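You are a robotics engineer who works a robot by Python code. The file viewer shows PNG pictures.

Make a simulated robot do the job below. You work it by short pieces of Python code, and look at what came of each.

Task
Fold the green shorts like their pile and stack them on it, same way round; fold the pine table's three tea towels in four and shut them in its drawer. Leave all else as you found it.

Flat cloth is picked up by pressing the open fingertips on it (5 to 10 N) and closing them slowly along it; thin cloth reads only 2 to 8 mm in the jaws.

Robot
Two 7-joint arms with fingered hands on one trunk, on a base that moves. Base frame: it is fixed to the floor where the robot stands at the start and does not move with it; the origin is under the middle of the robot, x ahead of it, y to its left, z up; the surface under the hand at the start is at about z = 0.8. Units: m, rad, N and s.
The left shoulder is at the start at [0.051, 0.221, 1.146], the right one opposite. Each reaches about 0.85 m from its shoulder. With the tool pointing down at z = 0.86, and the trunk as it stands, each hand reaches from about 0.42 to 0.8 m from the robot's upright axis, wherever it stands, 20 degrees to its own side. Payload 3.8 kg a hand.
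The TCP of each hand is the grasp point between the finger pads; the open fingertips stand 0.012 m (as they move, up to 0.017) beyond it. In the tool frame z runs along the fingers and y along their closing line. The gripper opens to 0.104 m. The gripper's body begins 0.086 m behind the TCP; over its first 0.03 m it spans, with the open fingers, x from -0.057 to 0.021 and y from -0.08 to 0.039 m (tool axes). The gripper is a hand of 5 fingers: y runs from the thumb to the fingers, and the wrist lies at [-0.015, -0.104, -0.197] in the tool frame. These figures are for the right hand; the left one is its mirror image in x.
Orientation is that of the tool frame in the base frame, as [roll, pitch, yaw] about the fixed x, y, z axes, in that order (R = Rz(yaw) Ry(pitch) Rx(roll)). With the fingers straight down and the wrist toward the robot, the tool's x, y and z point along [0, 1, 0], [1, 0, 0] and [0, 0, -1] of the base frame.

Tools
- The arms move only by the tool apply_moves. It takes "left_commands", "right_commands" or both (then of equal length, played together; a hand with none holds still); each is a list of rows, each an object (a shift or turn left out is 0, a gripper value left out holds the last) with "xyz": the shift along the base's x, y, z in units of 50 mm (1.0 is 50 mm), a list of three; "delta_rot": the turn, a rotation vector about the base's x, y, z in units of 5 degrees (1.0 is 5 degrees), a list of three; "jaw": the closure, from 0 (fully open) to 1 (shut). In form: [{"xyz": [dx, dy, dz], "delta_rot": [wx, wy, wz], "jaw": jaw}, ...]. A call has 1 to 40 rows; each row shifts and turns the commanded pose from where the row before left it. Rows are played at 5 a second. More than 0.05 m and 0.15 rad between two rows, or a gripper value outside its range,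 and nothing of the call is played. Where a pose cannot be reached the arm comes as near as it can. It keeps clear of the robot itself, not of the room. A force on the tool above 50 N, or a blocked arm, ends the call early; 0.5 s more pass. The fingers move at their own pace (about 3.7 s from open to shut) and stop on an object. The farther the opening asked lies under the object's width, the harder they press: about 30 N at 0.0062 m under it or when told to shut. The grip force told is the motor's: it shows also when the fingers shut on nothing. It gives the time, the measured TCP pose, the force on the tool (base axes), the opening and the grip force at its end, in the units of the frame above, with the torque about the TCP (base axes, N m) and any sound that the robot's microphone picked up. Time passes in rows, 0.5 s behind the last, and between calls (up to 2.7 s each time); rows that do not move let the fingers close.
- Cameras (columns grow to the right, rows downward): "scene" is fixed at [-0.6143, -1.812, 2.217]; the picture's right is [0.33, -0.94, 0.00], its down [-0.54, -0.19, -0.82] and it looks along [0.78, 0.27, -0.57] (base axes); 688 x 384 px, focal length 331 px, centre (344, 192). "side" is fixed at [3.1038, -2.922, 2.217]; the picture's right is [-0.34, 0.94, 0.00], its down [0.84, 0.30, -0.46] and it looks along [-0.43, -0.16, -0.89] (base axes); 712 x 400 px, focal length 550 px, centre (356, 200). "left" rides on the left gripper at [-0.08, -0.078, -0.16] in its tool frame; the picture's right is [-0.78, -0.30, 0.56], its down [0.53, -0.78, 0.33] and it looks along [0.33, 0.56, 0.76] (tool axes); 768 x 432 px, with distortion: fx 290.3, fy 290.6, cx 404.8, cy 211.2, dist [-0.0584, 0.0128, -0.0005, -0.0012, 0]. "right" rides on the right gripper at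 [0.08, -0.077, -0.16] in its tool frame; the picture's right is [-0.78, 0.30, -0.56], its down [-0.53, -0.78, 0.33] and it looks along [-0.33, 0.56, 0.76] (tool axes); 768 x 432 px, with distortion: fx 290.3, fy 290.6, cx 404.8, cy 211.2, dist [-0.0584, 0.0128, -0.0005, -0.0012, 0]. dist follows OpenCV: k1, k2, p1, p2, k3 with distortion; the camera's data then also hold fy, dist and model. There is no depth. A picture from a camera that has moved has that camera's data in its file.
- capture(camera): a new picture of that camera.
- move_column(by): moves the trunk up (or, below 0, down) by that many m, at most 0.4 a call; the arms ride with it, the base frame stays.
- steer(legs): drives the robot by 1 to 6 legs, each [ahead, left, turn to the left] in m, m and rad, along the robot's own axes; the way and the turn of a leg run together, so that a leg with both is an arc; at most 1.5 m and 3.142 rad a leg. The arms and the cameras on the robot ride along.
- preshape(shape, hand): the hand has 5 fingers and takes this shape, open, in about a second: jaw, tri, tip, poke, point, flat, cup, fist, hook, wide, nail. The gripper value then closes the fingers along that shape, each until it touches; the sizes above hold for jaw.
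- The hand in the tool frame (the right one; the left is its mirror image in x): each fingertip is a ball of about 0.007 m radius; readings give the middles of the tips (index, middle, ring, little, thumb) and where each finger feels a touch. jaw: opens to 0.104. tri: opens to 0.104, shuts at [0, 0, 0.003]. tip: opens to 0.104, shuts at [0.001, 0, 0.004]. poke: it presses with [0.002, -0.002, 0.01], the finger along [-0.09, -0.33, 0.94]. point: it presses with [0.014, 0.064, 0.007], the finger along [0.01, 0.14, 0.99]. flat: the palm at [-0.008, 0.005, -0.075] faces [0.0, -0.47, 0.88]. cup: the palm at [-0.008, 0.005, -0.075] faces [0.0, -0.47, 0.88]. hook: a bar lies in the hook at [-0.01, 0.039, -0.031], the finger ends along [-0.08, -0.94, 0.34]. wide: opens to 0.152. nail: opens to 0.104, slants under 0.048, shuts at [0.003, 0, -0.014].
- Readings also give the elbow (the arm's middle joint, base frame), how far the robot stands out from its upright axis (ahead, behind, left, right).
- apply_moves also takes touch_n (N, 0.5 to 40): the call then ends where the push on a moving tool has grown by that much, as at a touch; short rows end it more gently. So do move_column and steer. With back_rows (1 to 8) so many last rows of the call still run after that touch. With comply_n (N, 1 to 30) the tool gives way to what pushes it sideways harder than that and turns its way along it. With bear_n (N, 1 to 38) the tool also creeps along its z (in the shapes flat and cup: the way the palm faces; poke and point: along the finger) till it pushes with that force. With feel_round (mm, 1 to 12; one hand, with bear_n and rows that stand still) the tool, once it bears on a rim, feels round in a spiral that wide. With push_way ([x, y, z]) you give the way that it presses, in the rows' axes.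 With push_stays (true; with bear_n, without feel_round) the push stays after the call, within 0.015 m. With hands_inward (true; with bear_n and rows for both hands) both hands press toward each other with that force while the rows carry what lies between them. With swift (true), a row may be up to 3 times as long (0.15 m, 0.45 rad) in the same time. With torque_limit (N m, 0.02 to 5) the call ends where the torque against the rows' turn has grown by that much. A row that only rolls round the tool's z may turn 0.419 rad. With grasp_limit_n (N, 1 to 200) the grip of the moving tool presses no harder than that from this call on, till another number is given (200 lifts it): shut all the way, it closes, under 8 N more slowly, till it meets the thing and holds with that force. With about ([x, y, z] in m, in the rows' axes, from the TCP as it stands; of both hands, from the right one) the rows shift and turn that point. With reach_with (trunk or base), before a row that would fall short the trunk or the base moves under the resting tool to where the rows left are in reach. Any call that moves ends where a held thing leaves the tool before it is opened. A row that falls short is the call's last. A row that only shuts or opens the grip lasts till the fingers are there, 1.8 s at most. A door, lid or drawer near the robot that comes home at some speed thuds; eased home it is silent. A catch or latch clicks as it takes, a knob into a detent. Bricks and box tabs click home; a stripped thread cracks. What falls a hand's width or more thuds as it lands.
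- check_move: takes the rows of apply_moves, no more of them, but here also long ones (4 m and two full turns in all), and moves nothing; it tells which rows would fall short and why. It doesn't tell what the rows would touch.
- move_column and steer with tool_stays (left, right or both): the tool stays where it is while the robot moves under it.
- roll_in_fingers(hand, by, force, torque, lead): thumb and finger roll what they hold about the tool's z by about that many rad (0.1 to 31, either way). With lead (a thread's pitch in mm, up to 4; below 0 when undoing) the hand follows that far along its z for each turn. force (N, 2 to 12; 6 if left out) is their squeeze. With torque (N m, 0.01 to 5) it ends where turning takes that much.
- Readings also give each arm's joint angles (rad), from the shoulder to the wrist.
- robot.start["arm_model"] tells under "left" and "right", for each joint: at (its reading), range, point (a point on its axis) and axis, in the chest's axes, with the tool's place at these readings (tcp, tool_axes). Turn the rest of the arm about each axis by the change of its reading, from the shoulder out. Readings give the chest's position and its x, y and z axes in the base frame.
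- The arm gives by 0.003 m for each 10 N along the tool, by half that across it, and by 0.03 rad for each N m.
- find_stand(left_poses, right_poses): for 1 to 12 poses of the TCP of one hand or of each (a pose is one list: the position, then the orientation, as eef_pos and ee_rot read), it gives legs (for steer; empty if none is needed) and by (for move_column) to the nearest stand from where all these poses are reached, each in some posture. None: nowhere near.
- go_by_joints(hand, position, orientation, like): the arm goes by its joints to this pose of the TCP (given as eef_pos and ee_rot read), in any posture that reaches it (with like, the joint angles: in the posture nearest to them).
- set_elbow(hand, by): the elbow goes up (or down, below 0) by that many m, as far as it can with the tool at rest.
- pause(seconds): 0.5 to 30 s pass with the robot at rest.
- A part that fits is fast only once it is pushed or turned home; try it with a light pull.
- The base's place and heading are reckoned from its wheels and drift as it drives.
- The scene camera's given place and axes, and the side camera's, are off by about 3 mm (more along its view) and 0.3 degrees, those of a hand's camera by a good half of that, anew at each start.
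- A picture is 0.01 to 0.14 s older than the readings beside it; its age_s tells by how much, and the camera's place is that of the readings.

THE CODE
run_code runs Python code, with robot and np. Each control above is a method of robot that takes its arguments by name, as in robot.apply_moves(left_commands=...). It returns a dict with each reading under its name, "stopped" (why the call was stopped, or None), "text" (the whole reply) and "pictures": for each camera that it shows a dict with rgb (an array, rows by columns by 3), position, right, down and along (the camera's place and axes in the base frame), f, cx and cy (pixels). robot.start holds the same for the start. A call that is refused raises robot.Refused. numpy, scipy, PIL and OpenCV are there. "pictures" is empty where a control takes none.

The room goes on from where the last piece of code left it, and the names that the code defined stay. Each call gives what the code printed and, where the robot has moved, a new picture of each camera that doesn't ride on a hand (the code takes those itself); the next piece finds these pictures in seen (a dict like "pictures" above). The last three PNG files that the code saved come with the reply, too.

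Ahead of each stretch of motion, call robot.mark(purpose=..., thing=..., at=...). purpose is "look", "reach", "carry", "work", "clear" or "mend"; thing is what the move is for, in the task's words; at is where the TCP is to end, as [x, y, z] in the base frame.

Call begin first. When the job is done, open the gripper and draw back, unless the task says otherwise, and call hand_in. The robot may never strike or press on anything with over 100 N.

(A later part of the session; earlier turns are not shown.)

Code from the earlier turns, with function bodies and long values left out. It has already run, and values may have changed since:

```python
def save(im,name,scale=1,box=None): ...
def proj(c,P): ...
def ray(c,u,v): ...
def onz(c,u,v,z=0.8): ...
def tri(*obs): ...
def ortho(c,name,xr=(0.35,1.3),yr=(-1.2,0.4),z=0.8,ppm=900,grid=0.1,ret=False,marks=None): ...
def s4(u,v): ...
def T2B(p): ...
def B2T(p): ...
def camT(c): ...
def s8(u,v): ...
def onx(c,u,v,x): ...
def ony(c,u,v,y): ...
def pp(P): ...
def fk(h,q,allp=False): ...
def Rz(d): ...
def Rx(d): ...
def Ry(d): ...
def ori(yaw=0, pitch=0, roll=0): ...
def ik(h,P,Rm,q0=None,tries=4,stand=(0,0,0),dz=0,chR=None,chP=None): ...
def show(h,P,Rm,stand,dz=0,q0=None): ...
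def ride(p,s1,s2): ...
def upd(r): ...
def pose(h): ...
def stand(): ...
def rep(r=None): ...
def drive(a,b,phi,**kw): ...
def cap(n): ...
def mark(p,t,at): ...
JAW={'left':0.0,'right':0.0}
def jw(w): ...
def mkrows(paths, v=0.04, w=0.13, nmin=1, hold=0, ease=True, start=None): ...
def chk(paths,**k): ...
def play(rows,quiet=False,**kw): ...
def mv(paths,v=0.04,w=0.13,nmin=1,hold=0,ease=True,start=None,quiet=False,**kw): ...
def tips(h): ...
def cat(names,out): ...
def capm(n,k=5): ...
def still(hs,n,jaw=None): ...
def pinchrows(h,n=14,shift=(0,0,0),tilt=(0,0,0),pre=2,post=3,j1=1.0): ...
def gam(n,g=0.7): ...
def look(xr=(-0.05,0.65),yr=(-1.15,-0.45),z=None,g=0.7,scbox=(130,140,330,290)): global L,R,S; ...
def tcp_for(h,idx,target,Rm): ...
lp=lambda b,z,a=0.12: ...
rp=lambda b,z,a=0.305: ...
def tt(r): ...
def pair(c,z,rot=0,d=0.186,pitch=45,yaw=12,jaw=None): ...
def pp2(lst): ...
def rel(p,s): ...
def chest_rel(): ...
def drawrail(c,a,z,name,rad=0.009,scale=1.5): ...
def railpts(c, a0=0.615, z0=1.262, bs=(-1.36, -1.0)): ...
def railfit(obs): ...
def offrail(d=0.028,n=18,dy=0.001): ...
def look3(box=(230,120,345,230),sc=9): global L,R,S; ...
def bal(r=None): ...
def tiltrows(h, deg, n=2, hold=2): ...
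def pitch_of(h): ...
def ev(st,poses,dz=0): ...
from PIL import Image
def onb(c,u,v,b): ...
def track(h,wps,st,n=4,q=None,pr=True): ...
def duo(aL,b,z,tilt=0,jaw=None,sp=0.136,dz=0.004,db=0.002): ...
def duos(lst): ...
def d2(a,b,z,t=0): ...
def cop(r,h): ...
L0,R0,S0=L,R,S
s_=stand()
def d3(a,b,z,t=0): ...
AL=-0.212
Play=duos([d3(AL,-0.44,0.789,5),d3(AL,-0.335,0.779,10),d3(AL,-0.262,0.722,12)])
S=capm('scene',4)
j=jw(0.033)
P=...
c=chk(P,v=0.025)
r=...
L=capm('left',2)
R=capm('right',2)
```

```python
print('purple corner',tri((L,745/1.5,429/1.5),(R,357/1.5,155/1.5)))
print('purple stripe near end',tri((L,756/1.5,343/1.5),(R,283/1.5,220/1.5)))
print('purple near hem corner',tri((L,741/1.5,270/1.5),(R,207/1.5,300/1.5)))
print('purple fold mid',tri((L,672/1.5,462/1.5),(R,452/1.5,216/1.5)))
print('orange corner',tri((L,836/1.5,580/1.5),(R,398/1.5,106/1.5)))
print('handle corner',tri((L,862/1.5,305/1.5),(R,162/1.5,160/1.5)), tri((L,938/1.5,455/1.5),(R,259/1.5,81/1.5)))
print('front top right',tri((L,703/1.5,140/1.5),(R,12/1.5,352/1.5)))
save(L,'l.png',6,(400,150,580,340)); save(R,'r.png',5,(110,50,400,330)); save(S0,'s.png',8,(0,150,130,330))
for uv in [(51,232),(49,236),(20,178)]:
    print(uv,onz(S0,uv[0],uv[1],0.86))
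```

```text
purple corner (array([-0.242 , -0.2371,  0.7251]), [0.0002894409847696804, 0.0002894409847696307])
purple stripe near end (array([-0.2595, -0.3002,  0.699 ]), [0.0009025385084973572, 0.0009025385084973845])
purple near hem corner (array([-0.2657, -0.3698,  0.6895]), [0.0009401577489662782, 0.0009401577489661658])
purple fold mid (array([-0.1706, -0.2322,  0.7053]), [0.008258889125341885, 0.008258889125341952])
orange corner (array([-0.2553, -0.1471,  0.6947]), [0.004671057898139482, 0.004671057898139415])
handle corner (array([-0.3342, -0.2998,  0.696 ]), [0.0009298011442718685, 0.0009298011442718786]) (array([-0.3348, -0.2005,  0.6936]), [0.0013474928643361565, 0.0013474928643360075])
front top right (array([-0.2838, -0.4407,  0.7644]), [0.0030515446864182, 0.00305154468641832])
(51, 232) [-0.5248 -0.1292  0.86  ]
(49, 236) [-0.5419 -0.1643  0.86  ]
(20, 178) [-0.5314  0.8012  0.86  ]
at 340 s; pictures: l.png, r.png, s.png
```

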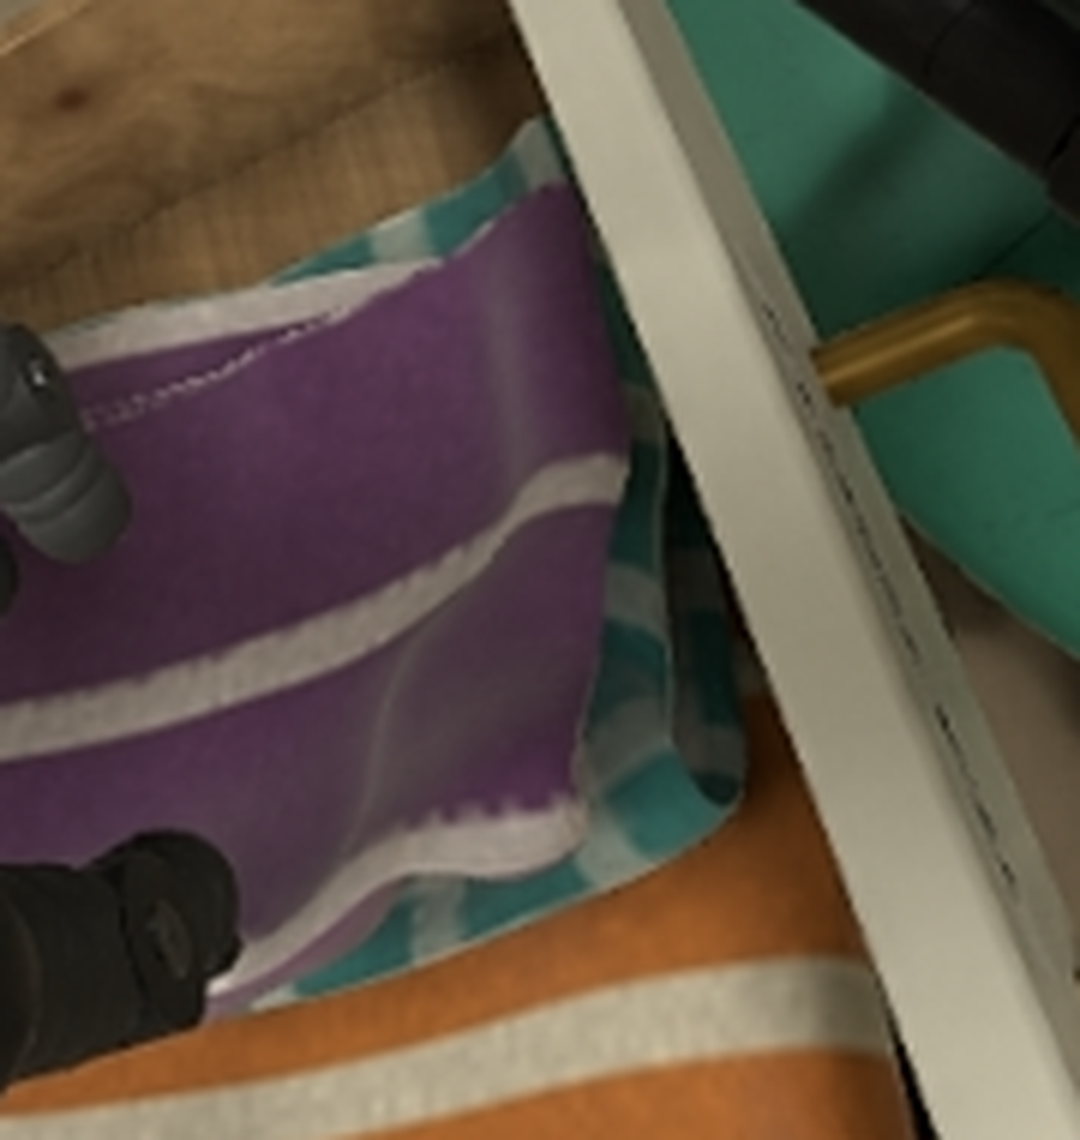

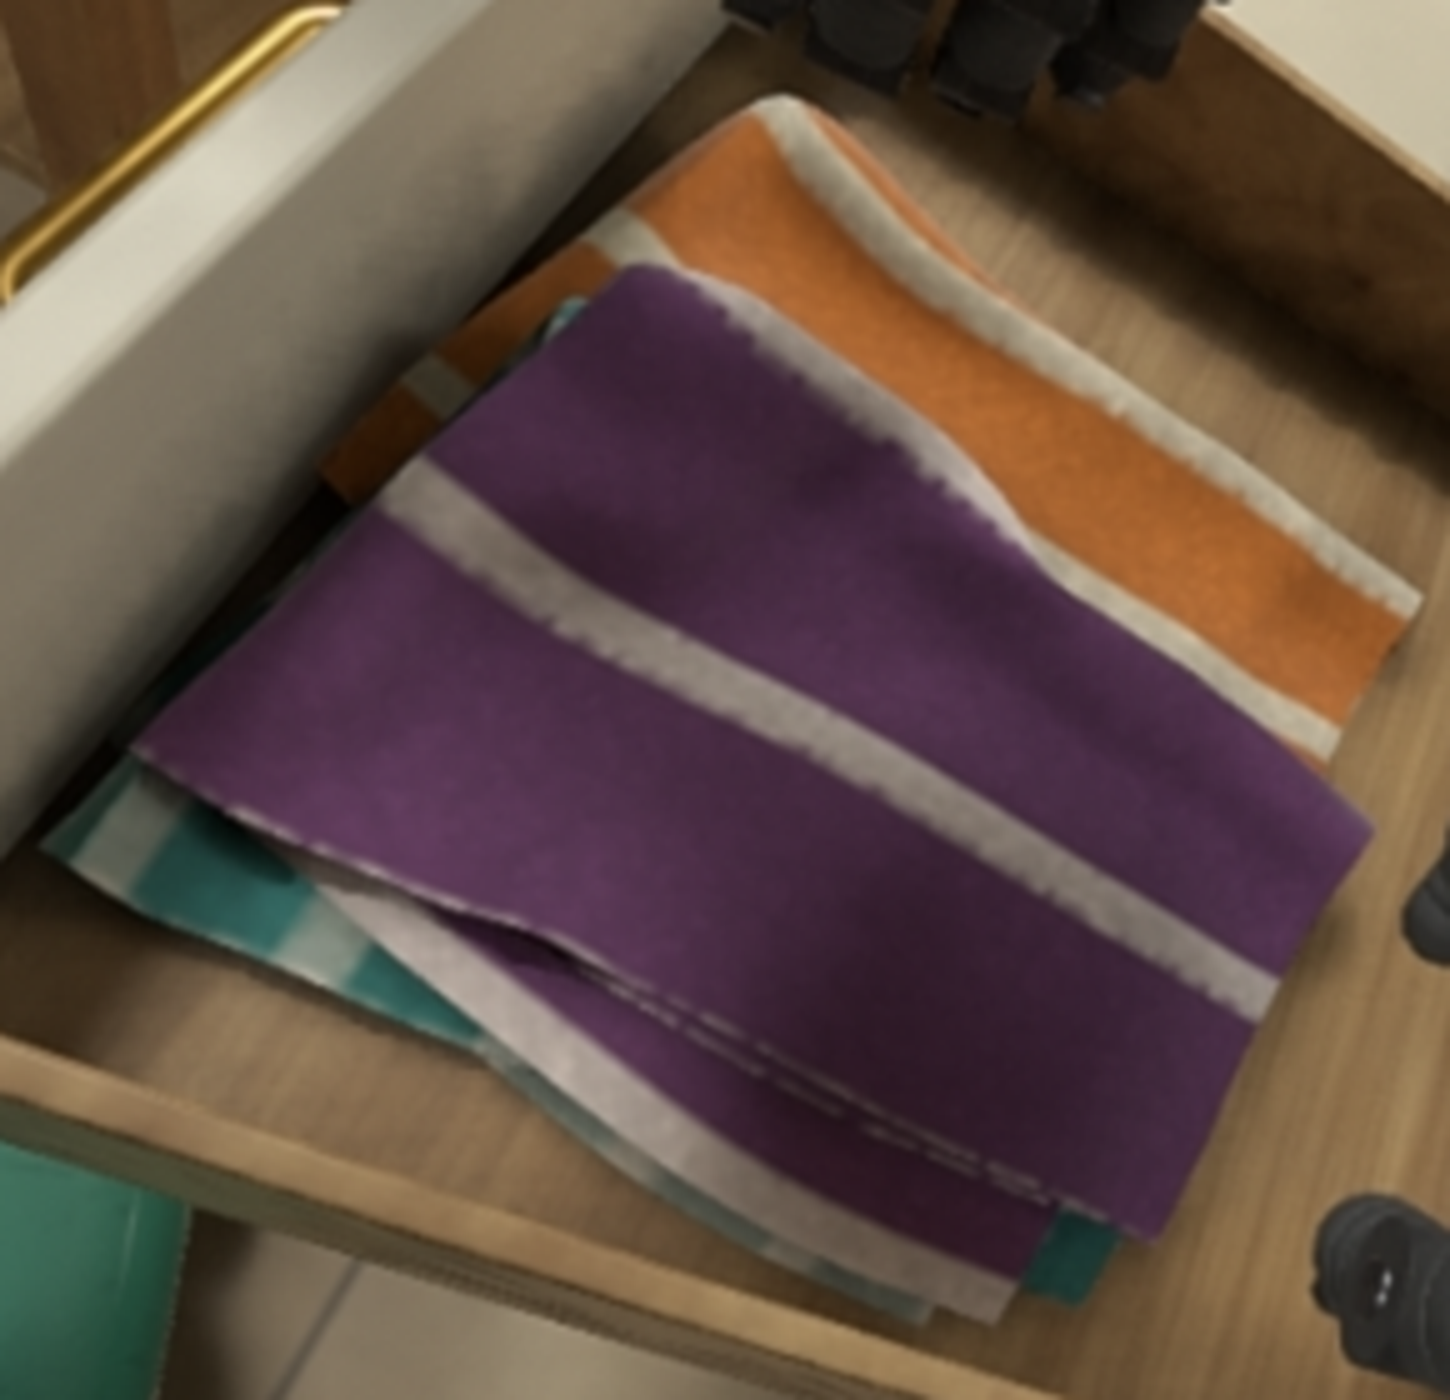

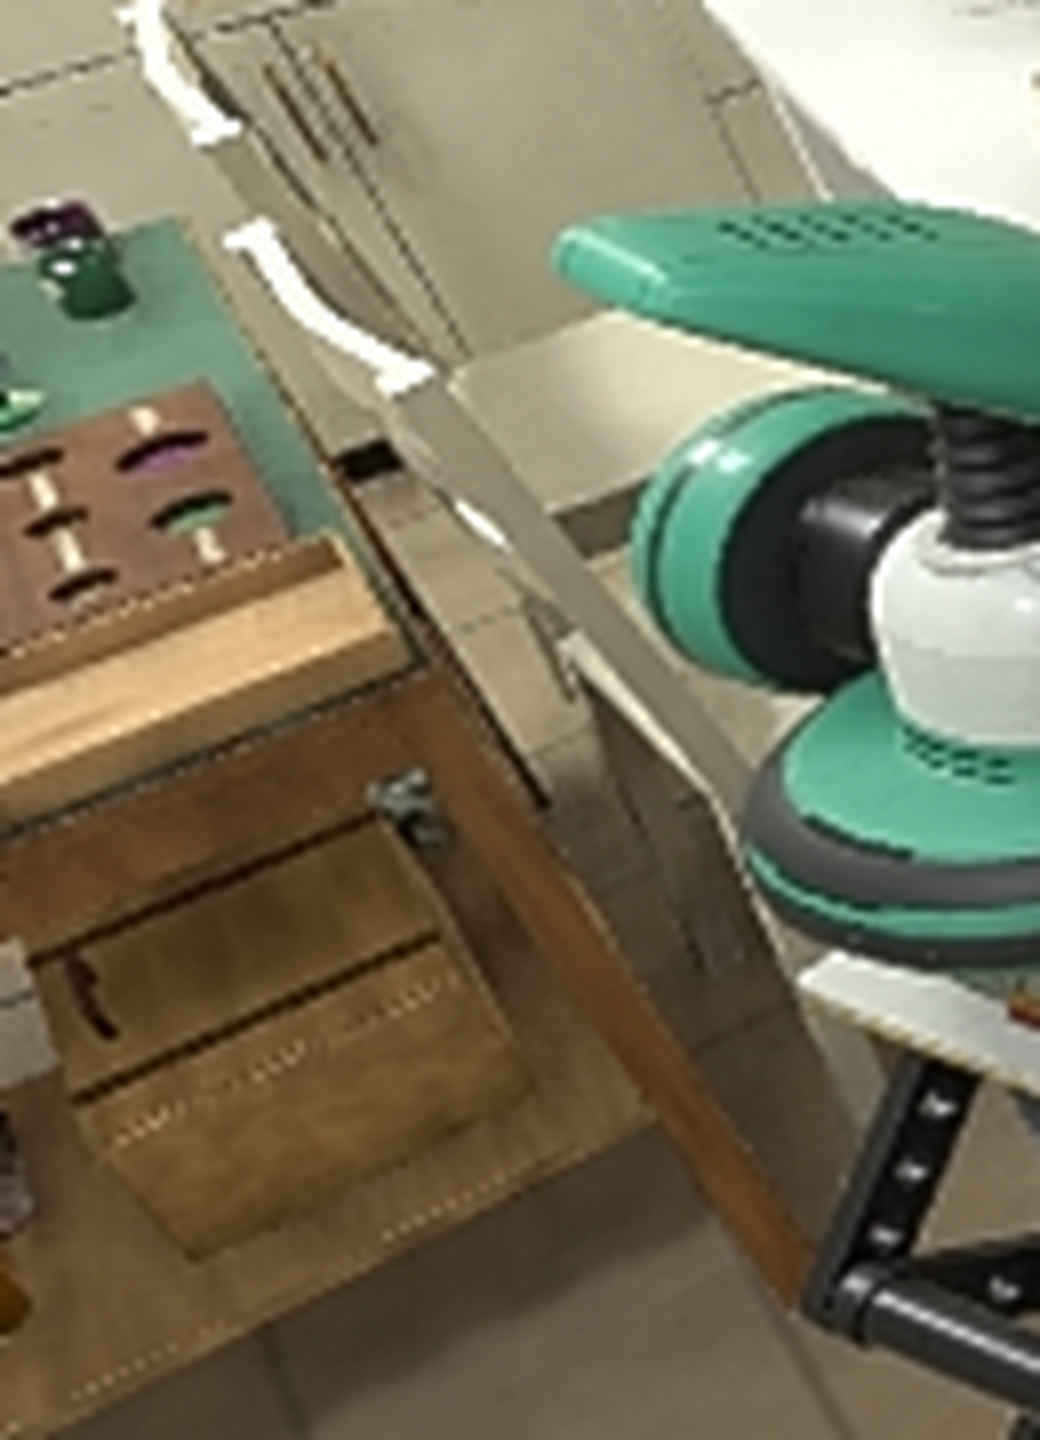

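```python
st=tuple(stand())
PC=[([-0.235,-0.275,0.825],ori(-25,28),None),([-0.338,-0.28,0.803],ori(0,48),None),([-0.339,-0.278,0.739],ori(0,50),None)]
PP=[([-0.20,-0.278,0.739],ori(0,50),None),([-0.025,-0.278,0.739],ori(0,50),None)]
track('left',PC+PP,st)
c=chk({'left':PC+PP},v=0.035)
```

```text
l [-0.24 -0.28  0.82] err 0.002 0.01 q [ 1.85  1.86 -2.52  2.39  2.81 -0.09 -1.95] elb [-0.67 -0.11  1.12] wr [-0.4  -0.18  0.95]
l [-0.34 -0.28  0.8 ] err 0.047 0.32 q [ 1.66  2.52 -2.52  2.46  2.81 -0.42 -2.19] elb [-0.79 -0.26  1.14] wr [-0.53 -0.19  0.94]
l [-0.34 -0.28  0.74] err 0.083 0.42 q [ 1.66  2.43 -2.52  2.38  2.81 -0.41 -2.18] elb [-0.78 -0.24  1.14] wr [-0.53 -0.18  0.93]
l [-0.2  -0.28  0.74] err 0.000 0.00 q [ 1.09  1.08 -2.34  1.98  1.74  1.33 -0.71] elb [-0.49 -0.08  1.05] wr [-0.42 -0.26  0.79]
l [-0.02 -0.28  0.74] err 0.000 0.00 q [ 1.21  0.77 -2.14  1.66  2.03  1.08 -0.66] elb [-0.4  -0.11  1.03] wr [-0.24 -0.26  0.79]
25 rows; every row is in reach
left fingertips at the last pose, as now bent (base frame): [[0.661, 0.045, 0.754], [0.667, 0.06, 0.754], [0.672, 0.077, 0.757], [0.671, 0.094, 0.767], [0.635, 0.062, 0.717]]
at 340 s; pictures: scene, side
```

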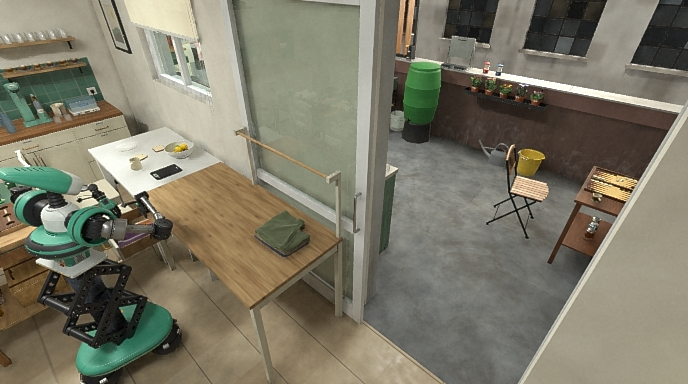

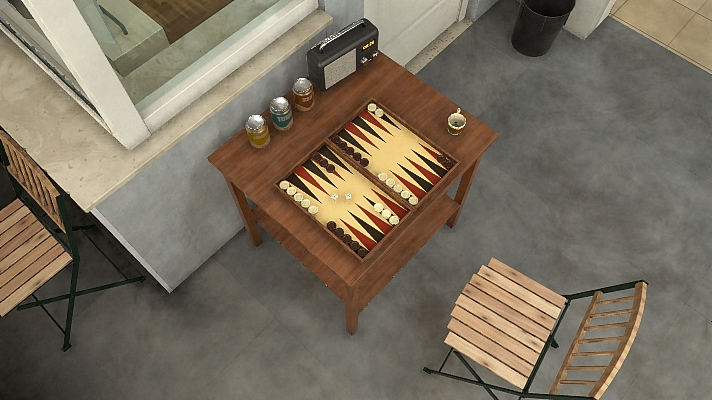

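```python
end=[([-0.338,-0.28,0.803],ori(0,50),None),([-0.339,-0.278,0.739],ori(0,50),None)]
cands={
'A':[([-0.16,-0.27,0.83],ori(-35,10),None),([-0.17,-0.29,0.815],ori(0,30),None),([-0.26,-0.28,0.808],ori(0,44),None)]+end,
'B':[([-0.19,-0.24,0.81],ori(-35,5),None),([-0.20,-0.25,0.795],ori(0,22),None),([-0.27,-0.26,0.80],ori(3,42),None)]+end,
'C':[([-0.20,-0.23,0.80],ori(-40,0),None),([-0.22,-0.22,0.79],ori(0,15),None),([-0.28,-0.24,0.80],ori(5,40),None)]+end,
}
for k,PL_ in cands.items():
    print(k); track('left',PL_+PP,st,n=6)
    rows=mkrows({'left':PL_+PP},v=0.035); c=robot.check_move(**rows); print(len(rows['left_commands']),c['text'].split('\n')[0])
```

```text
A
l [-0.16 -0.27  0.83] err 0.000 0.00 q [ 1.01  1.41 -1.34  2.21  1.44 -0.47 -0.31] elb [-0.55 -0.06  1.11] wr [-0.26 -0.18  1.01]
l [-0.17 -0.29  0.82] err 0.000 0.00 q [ 0.35  1.37 -1.13  2.42 -0.68 -0.73  1.7 ] elb [-0.58 -0.08  1.08] wr [-0.36 -0.28  0.93]
l [-0.26 -0.28  0.81] err 0.000 0.00 q [ 0.1   1.52 -1.31  2.36 -1.55 -1.03  2.32] elb [-0.61 -0.08  1.11] wr [-0.47 -0.27  0.88]
l [-0.34 -0.28  0.8 ] err 0.000 0.00 q [-0.04  1.54 -1.45  2.25 -1.85 -1.32  2.44] elb [-0.62 -0.08  1.12] wr [-0.56 -0.27  0.85]
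l [-0.34 -0.28  0.74] err 0.000 0.00 q [-0.02  1.35 -1.44  2.01 -1.88 -1.31  2.51] elb [-0.62 -0.1   1.06] wr [-0.56 -0.26  0.79]
l [-0.2  -0.28  0.74] err 0.000 0.00 q [ 0.19  1.18 -1.3   1.98 -1.67 -0.98  2.42] elb [-0.59 -0.1   1.02] wr [-0.42 -0.26  0.79]
l [-0.02 -0.28  0.74] err 0.000 0.00 q [ 0.48  0.82 -1.19  1.66 -1.47 -0.65  2.31] elb [-0.5  -0.14  0.95] wr [-0.24 -0.26  0.79]
29 every row is in reach
B
l [-0.19 -0.24  0.81] err 0.000 0.00 q [ 0.99  1.48 -1.36  2.19  1.51 -0.5  -0.42] elb [-0.57 -0.07  1.12] wr [-0.28 -0.16  1.  ]
l [-0.2  -0.25  0.8 ] err 0.000 0.00 q [ 0.74  1.53 -1.52  2.4  -0.57 -0.61  1.75] elb [-0.59 -0.07  1.12] wr [-0.37 -0.24  0.94]
l [-0.27 -0.26  0.8 ] err 0.000 0.00 q [ 0.51  1.56 -1.74  2.35 -1.51 -1.06  2.34] elb [-0.61 -0.08  1.12] wr [-0.48 -0.26  0.88]
l [-0.34 -0.28  0.8 ] err 0.000 0.00 q [ 0.38  1.54 -1.87  2.25 -1.85 -1.33  2.44] elb [-0.61 -0.08  1.12] wr [-0.56 -0.27  0.85]
l [-0.34 -0.28  0.74] err 0.000 0.00 q [ 0.37  1.34 -1.87  2.01 -1.81 -1.39  2.48] elb [-0.6  -0.09  1.06] wr [-0.56 -0.26  0.79]
l [-0.2  -0.28  0.74] err 0.000 0.00 q [ 0.56  1.19 -1.71  1.98 -1.57 -1.1   2.41] elb [-0.55 -0.09  1.03] wr [-0.42 -0.26  0.79]
l [-0.02 -0.28  0.74] err 0.000 0.00 q [ 0.77  0.86 -1.57  1.66 -1.33 -0.82  2.36] elb [-0.46 -0.12  0.98] wr [-0.24 -0.26  0.79]
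28 every row is in reach
C
l [-0.2  -0.23  0.8 ] err 0.000 0.00 q [ 1.    1.46 -1.36  2.15  1.56 -0.62 -0.53] elb [-0.56 -0.07  1.12] wr [-0.27 -0.15  1.  ]
l [-0.22 -0.22  0.79] err 0.000 0.00 q [ 0.96  1.63 -1.67  2.39 -0.3  -0.49  1.55] elb [-0.61 -0.08  1.14] wr [-0.37 -0.21  0.95]
l [-0.28 -0.24  0.8 ] err 0.000 0.00 q [ 0.78  1.62 -2.    2.36 -1.49 -1.04  2.37] elb [-0.62 -0.08  1.14] wr [-0.49 -0.24  0.88]
l [-0.34 -0.28  0.8 ] err 0.000 0.00 q [ 0.64  1.53 -2.14  2.25 -1.84 -1.34  2.44] elb [-0.61 -0.08  1.12] wr [-0.56 -0.27  0.85]
l [-0.34 -0.28  0.74] err 0.000 0.00 q [ 0.6   1.31 -2.13  2.01 -1.77 -1.44  2.47] elb [-0.58 -0.08  1.06] wr [-0.56 -0.26  0.79]
l [-0.2  -0.28  0.74] err 0.000 0.00 q [ 0.78  1.17 -1.97  1.98 -1.51 -1.18  2.41] elb [-0.53 -0.08  1.04] wr [-0.42 -0.26  0.79]
l [-0.02 -0.28  0.74] err 0.000 0.00 q [ 0.96  0.84 -1.8   1.66 -1.24 -0.93  2.4 ] elb [-0.44 -0.11  1.  ] wr [-0.24 -0.26  0.79]
29 every row is in reach
at 340 s; pictures: scene, side
```

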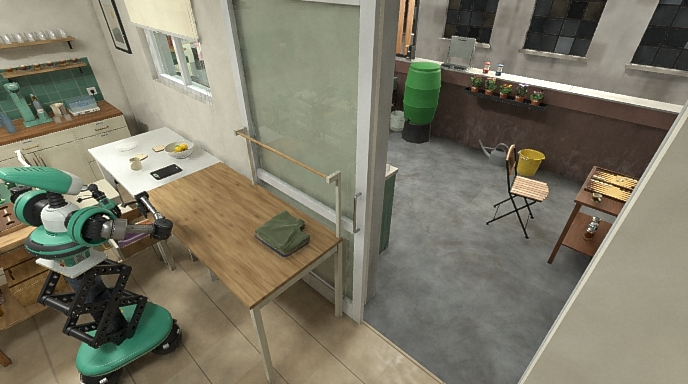

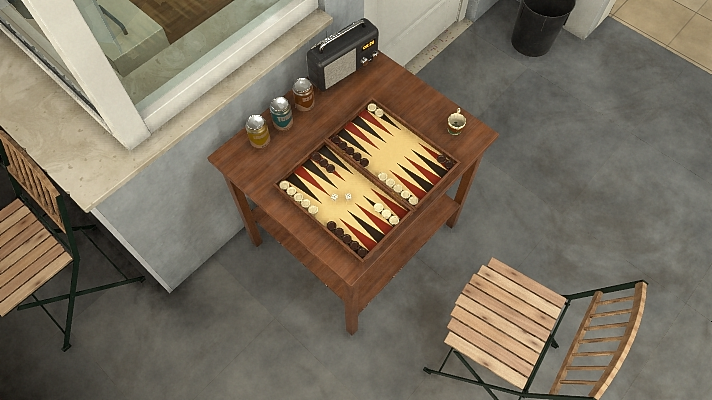

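```python
PC=[([-0.19,-0.25,0.82],ori(-35,7),None),([-0.195,-0.27,0.803],ori(0,25),None),([-0.28,-0.283,0.805],ori(0,41),None),([-0.342,-0.288,0.803],ori(0,45),None),([-0.341,-0.288,0.741],ori(0,45),None)]
PP=[([-0.20,-0.285,0.74],ori(0,50),None),([-0.025,-0.285,0.74],ori(0,50),None)]
track('left',PC+PP,st,n=6)
c=chk({'left':PC+PP},v=0.035)
if 'every row is in reach' in c['text']:
    mark('reach','drawer',[-0.341,-0.288,0.741])
    r=mv({'left':PC[:4]},v=0.03); print(r['stopped'])
S=cap('scene'); L=cap('left'); R=cap('right'); save(S,'s.png',6,(0,150,200,330)); save(L,'l.png',1.5); save(R,'r.png',1.5)
```

```text
l [-0.19 -0.25  0.82] err 0.000 0.00 q [ 0.99  1.5  -1.36  2.23  1.51 -0.47 -0.41] elb [-0.57 -0.07  1.13] wr [-0.29 -0.16  1.  ]
l [-0.2  -0.27  0.8 ] err 0.000 0.00 q [ 0.7   1.49 -1.51  2.43 -0.65 -0.69  1.77] elb [-0.58 -0.07  1.11] wr [-0.37 -0.26  0.94]
l [-0.28 -0.28  0.8 ] err 0.000 0.00 q [ 0.46  1.57 -1.73  2.39 -1.54 -1.04  2.3 ] elb [-0.61 -0.08  1.13] wr [-0.49 -0.27  0.89]
l [-0.34 -0.29  0.8 ] err 0.000 0.00 q [ 0.35  1.58 -1.84  2.33 -1.79 -1.26  2.39] elb [-0.62 -0.08  1.13] wr [-0.56 -0.27  0.87]
l [-0.34 -0.29  0.74] err 0.000 0.00 q [ 0.34  1.38 -1.84  2.1  -1.76 -1.3   2.42] elb [-0.6  -0.09  1.07] wr [-0.55 -0.27  0.81]
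l [-0.2  -0.28  0.74] err 0.000 0.00 q [ 0.52  1.18 -1.68  1.99 -1.57 -1.1   2.39] elb [-0.56 -0.09  1.03] wr [-0.42 -0.27  0.79]
l [-0.02 -0.28  0.74] err 0.000 0.00 q [ 0.74  0.85 -1.54  1.67 -1.32 -0.82  2.33] elb [-0.46 -0.12  0.98] wr [-0.24 -0.27  0.79]
28 rows; every row is in reach
left fingertips at the last pose, as now bent (base frame): [[0.658, 0.038, 0.755], [0.664, 0.054, 0.755], [0.669, 0.071, 0.758], [0.667, 0.087, 0.768], [0.631, 0.056, 0.718]]
left p [-0.3416 -0.2884  0.8036] z [ 0.71  0.   -0.71] y [0.71 0.01 0.71] F [ 0.4 -0.2  0.1] w 0.0303 g 0.0 elb [-0.61 -0.08  1.13] q [ 0.25  1.58 -1.75  2.33 -1.79 -1.27  2.39]
right p [-0.0705 -0.39    0.87  ] z [-0. -0. -1.] y [ 0.09  1.   -0.  ] F [0.4 0.4 0.1] w 0.033 g 0.0 elb [-0.09 -0.82  1.02] q [ 1.09  0.61 -1.18  1.95  1.06 -1.11  0.09]
t 344.0 stand [-0.47  -0.575 21.359] chest [0.1288, -0.0402, 1.1621]
left joints allow a turn about the tool's z of: [1.745, -1.222]
None
at 344 s; pictures: scene, side, s.png, l.png, r.png
```

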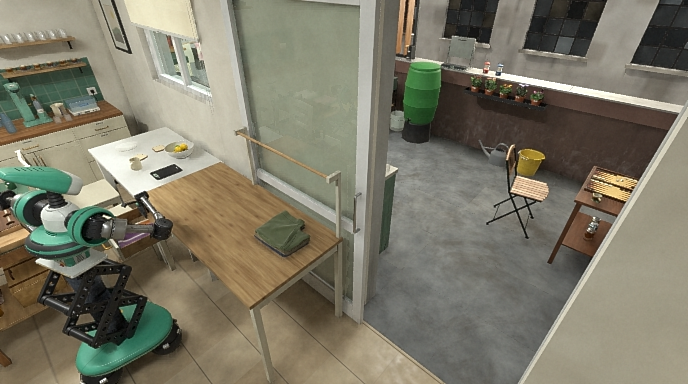

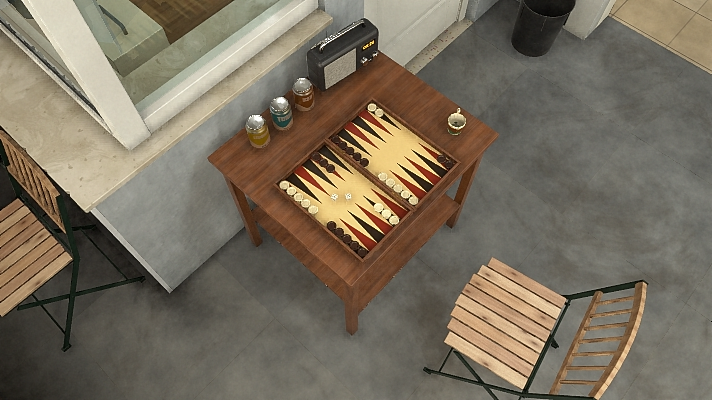

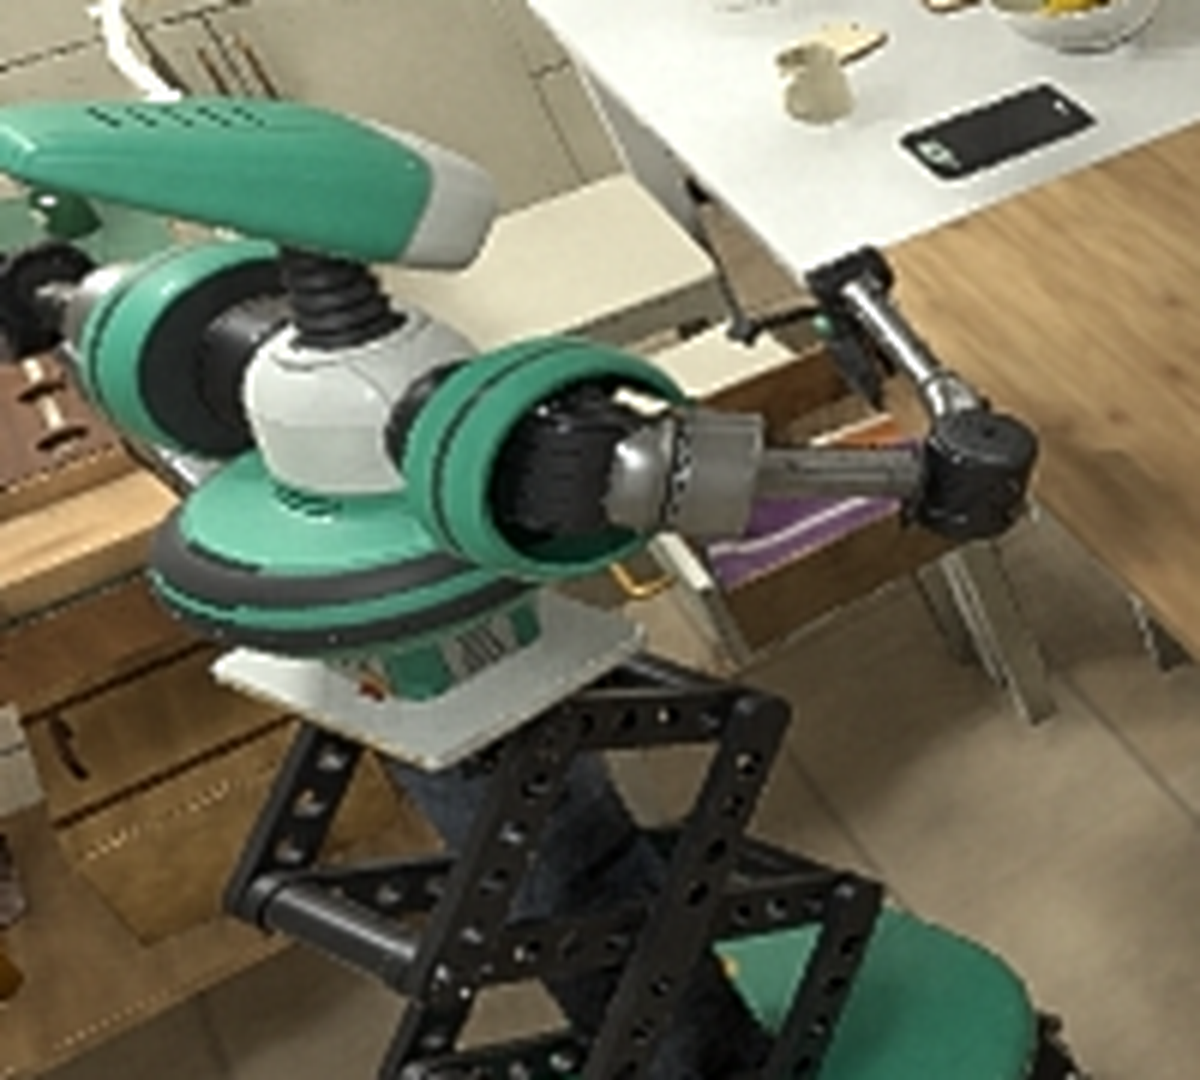

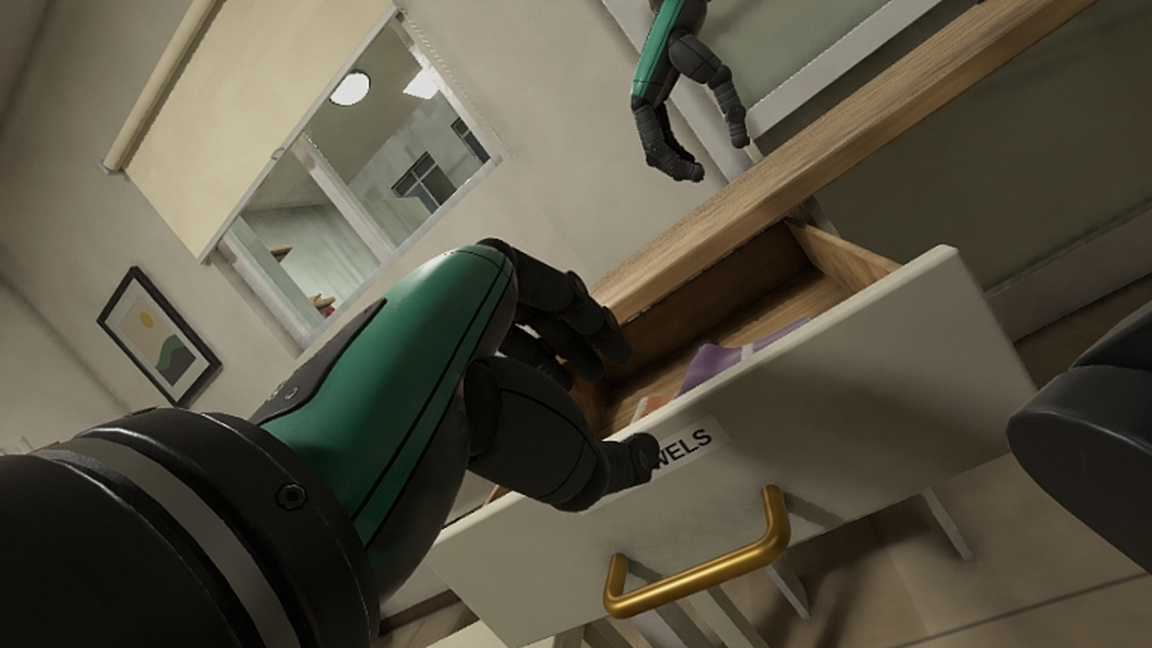

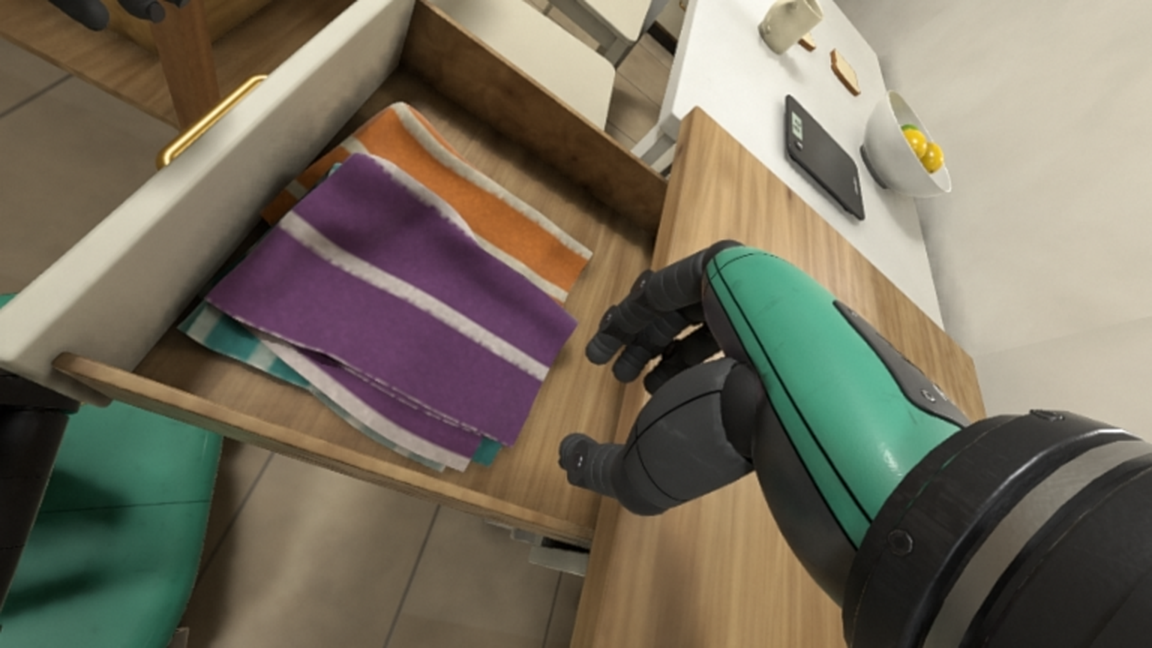

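```python
mark('work','drawer',[-0.03,-0.285,0.74])
r=mv({'left':[([-0.341,-0.288,0.75],ori(0,45),None),([-0.333,-0.288,0.741],ori(0,45),None),([-0.20,-0.285,0.74],ori(0,50),None),([-0.072,-0.285,0.74],ori(0,52),None)]},v=0.018)
print(r['stopped'], r.get('left_touch'))
S=cap('scene'); L=cap('left'); R=cap('right'); save(L,'l.png',1.5); save(R,'r.png',1.5)
```

```text
left p [-0.076  -0.2854  0.7375] z [ 0.78 -0.01 -0.62] y [ 0.62 -0.    0.78] F [-9.  -0.8 -3.4] w 0.0316 g 0.1 elb [-0.5  -0.12  0.98] q [ 0.58  0.94 -1.46  1.76 -1.47 -0.87  2.37]
right p [-0.071  -0.39    0.8704] z [-0. -0. -1.] y [ 0.09  1.   -0.  ] F [0.2 0.4 0. ] w 0.033 g 0.1 elb [-0.09 -0.82  1.02] q [ 1.09  0.61 -1.18  1.95  1.06 -1.11  0.09]
t 348.4 stand [-0.47  -0.575 21.359] chest [0.1282, -0.0399, 1.162]
left joints allow a turn about the tool's z of: [2.094, -3.491]
None [[-0.0061, 0.0242, 0.012], [0.0081, 0.0295, 0.008], None, None, None]
at 348 s; pictures: scene, side, l.png, r.png
```

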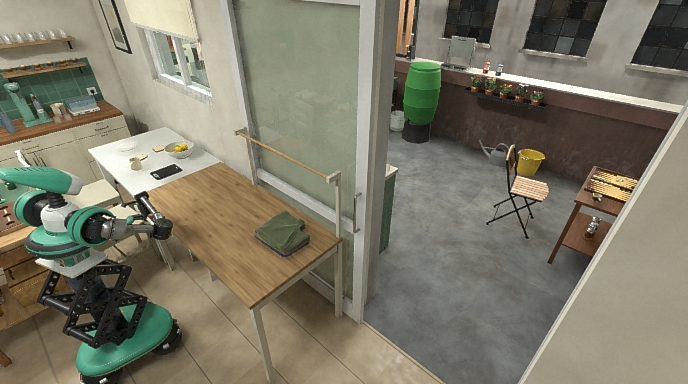

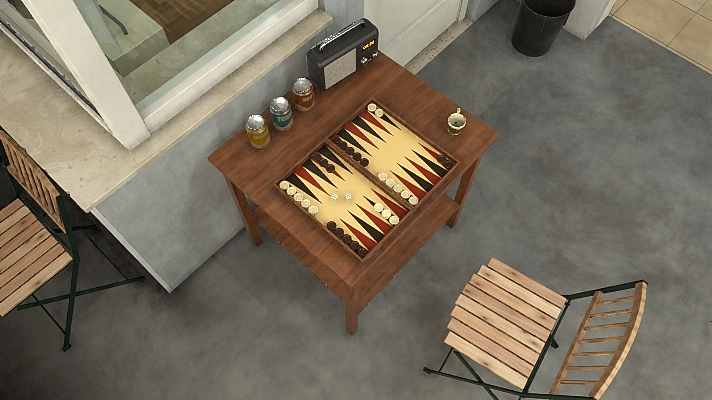

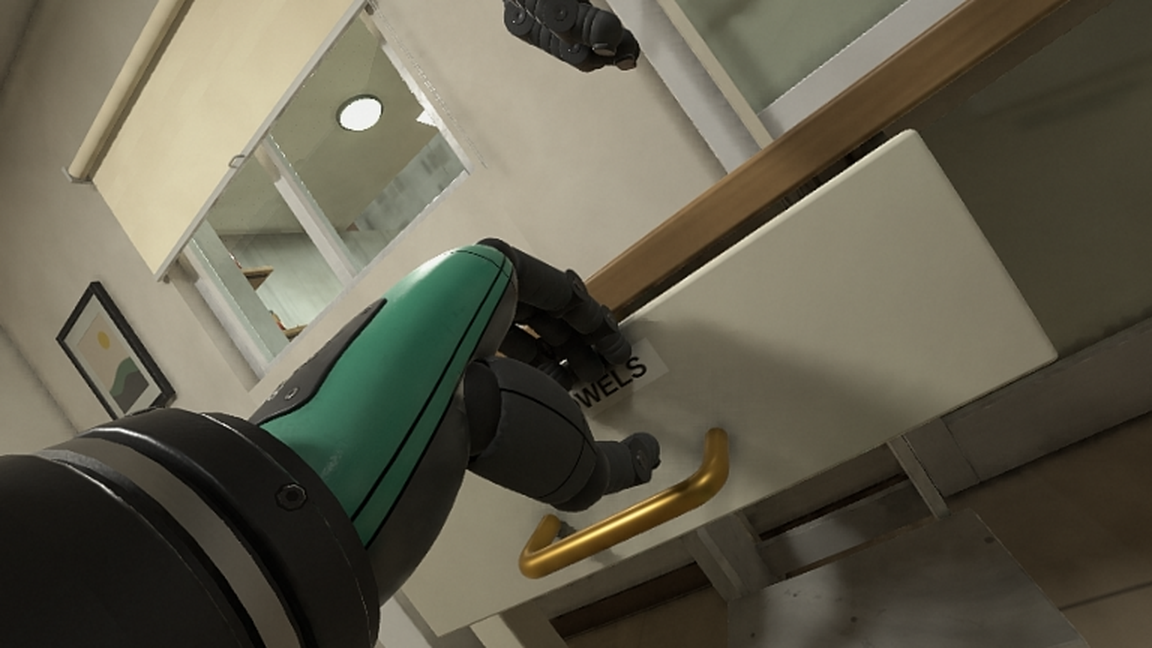

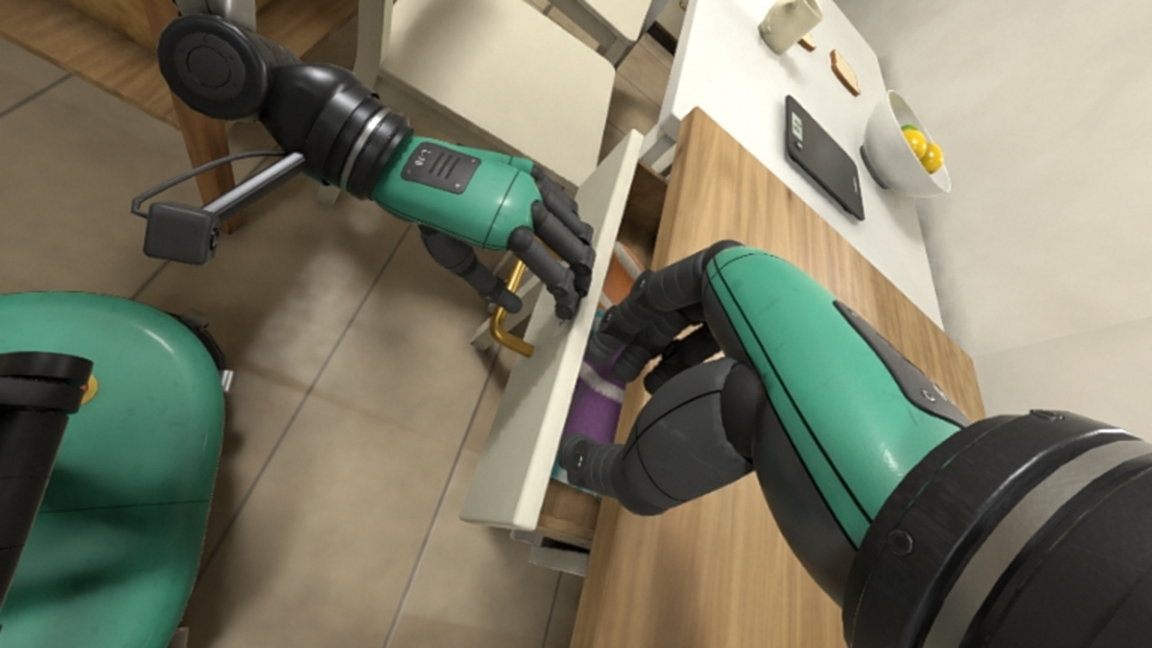

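```python
df=T2B([1,0,0])-T2B([0,0,0])
rows=[{'xyz':list(df*0.005/0.05)} for _ in range(12)]
r=play({'left_commands':rows},touch_n=9)
print(r['stopped']); print([l for l in r['text'].split('\n') if 'sound' in l.lower() or 'click' in l.lower() or 'thud' in l.lower()], r.get('left_touch'))
L=capm('left',2); R=capm('right',2); save(L,'l.png',1.5); save(R,'r.png',1.5)
```

```text
STOPPED: stopped in row 12 (left hand): the force on the tool changed by as much as was asked; the commanded pose now lies on the row's line, as far along as the tool got
left p [-0.026  -0.2851  0.7388] z [ 0.79 -0.   -0.61] y [0.61 0.   0.79] F [-7.3  0.5 -1. ] w 0.0323 g 0.1 elb [-0.47 -0.13  0.97] q [ 0.66  0.84 -1.45  1.64 -1.43 -0.81  2.38]
right p [-0.0709 -0.3901  0.8703] z [-0. -0. -1.] y [ 0.09  1.   -0.  ] F [-0.4  0.5 -0.5] w 0.033 g 0.0 elb [-0.09 -0.82  1.02] q [ 1.09  0.61 -1.18  1.95  1.06 -1.11  0.09]
t 351.4 stand [-0.47  -0.575 21.359] chest [0.1283, -0.0398, 1.1621]
left joints allow a turn about the tool's z of: [2.094, -2.443]|stopped in row 12 (left hand): the force on the tool changed by as much as was asked; the commanded pose now lies on the row's line, as far along as the tool got
stopped in row 12 (left hand): the force on the tool changed by as much as was asked; the commanded pose now lies on the row's line, as far along as the tool got
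[] [[-0.0085, 0.0272, 0.0117], [0.0103, 0.0443, -0.0001], None, None, None]
at 351 s; pictures: scene, side, l.png, r.png
```

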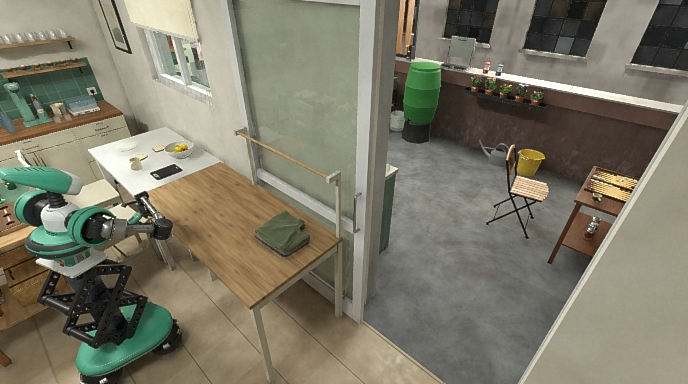

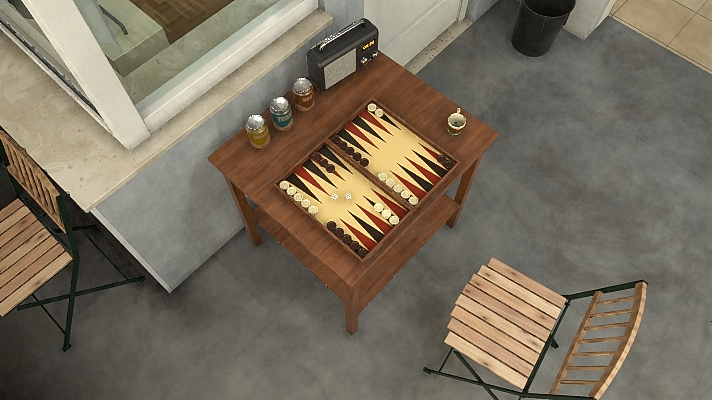

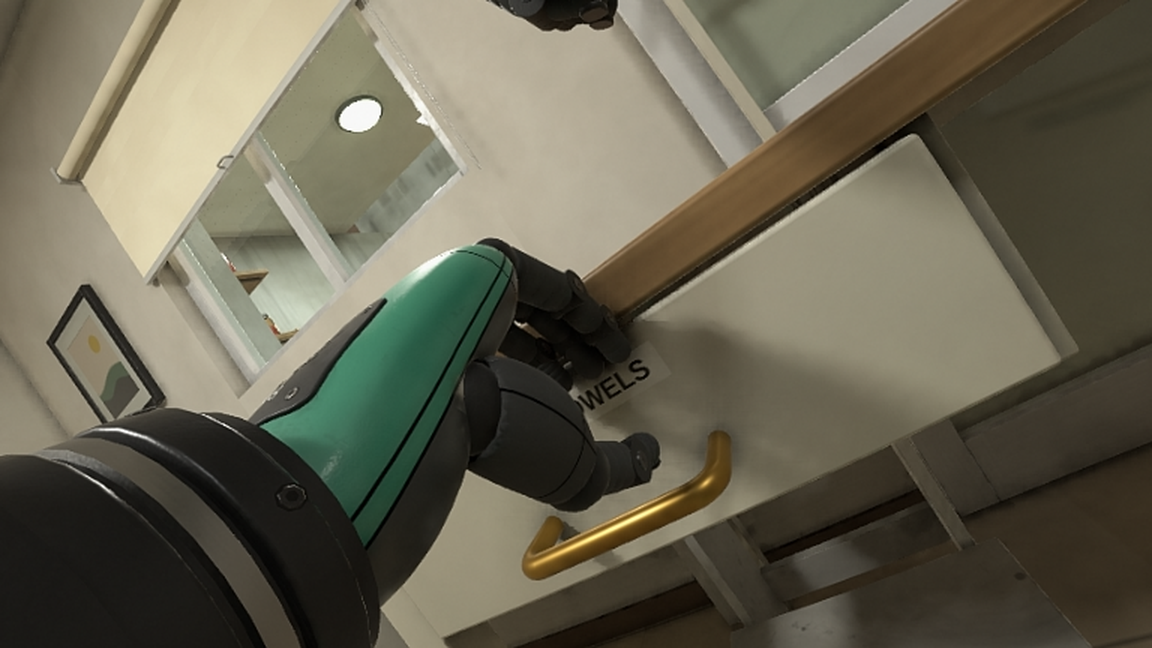

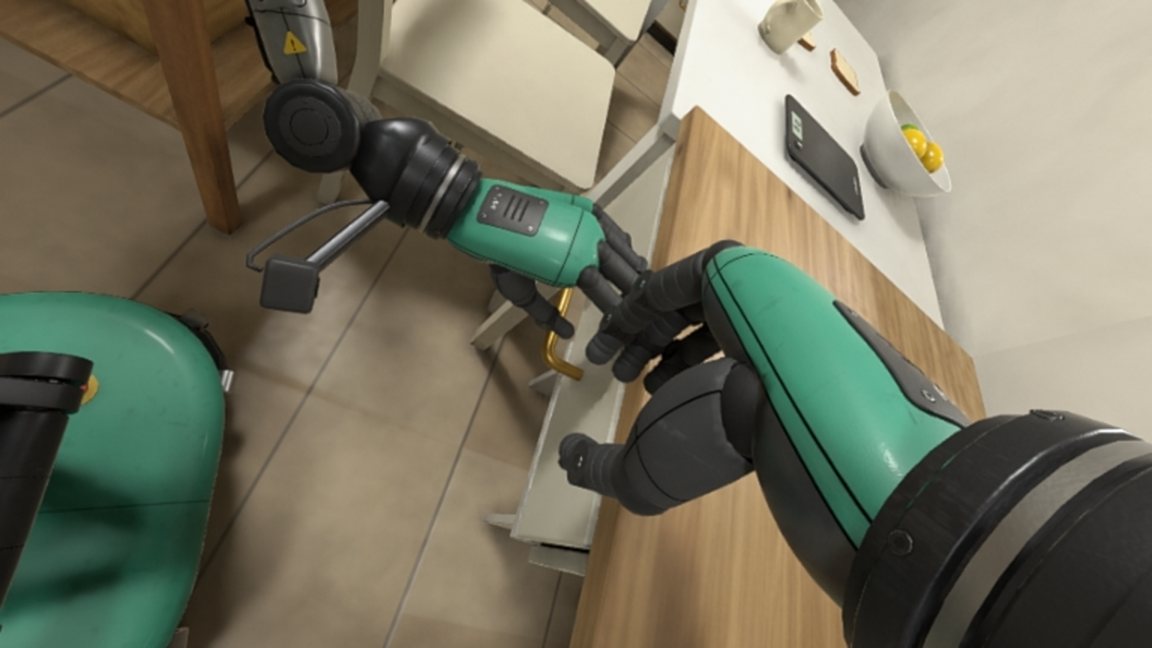

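```python
print('handle corner now',tri((L,714/1.5,486/1.5),(R,550/1.5,357/1.5)))
print('bar by R',[onz(R,u/1.5,v/1.5,0.696) for u,v in [(552,340),(560,315),(567,293)]])
print('bar by L',[onz(L,u/1.5,v/1.5,0.6945) for u,v in [(680,502),(620,530),(560,559)]])
print('table edge by R',[onz(R,u/1.5,v/1.5,0.803) for u,v in [(685,150),(668,215),(590,590),(600,545)]])
print('front bottom right',tri((L,1060/1.5,360/1.5),(R,511/1.5,537/1.5)))
print('housing corner',tri((L,1079/1.5,351/1.5),(R,529/1.5,561/1.5)))
save(R,'r.png',8,(310,200,440,400)); save(L,'l.png',4,(520,40,768,300))
```

```text
handle corner now (array([-0.0316, -0.2979,  0.6865]), [0.0036530298400443617, 0.0036530298400444553])
bar by R [array([-0.0385, -0.2825,  0.696 ]), array([-0.0391, -0.2554,  0.696 ]), array([-0.0397, -0.2299,  0.696 ])]
bar by L [array([-0.0488, -0.2923,  0.6945]), array([-0.049 , -0.2625,  0.6945]), array([-0.0505, -0.2295,  0.6945])]
table edge by R [array([-0.011 , -0.0848,  0.803 ]), array([-0.0143, -0.1801,  0.803 ]), array([-0.0109, -0.4622,  0.803 ]), array([-0.0109, -0.4397,  0.803 ])]
front bottom right (array([-0.0012, -0.4418,  0.6523]), [0.000687625132021884, 0.0006876251320218252])
housing corner (array([ 0.0262, -0.4575,  0.637 ]), [0.003701845675581271, 0.0037018456755811054])
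at 351 s; pictures: r.png, l.png
```

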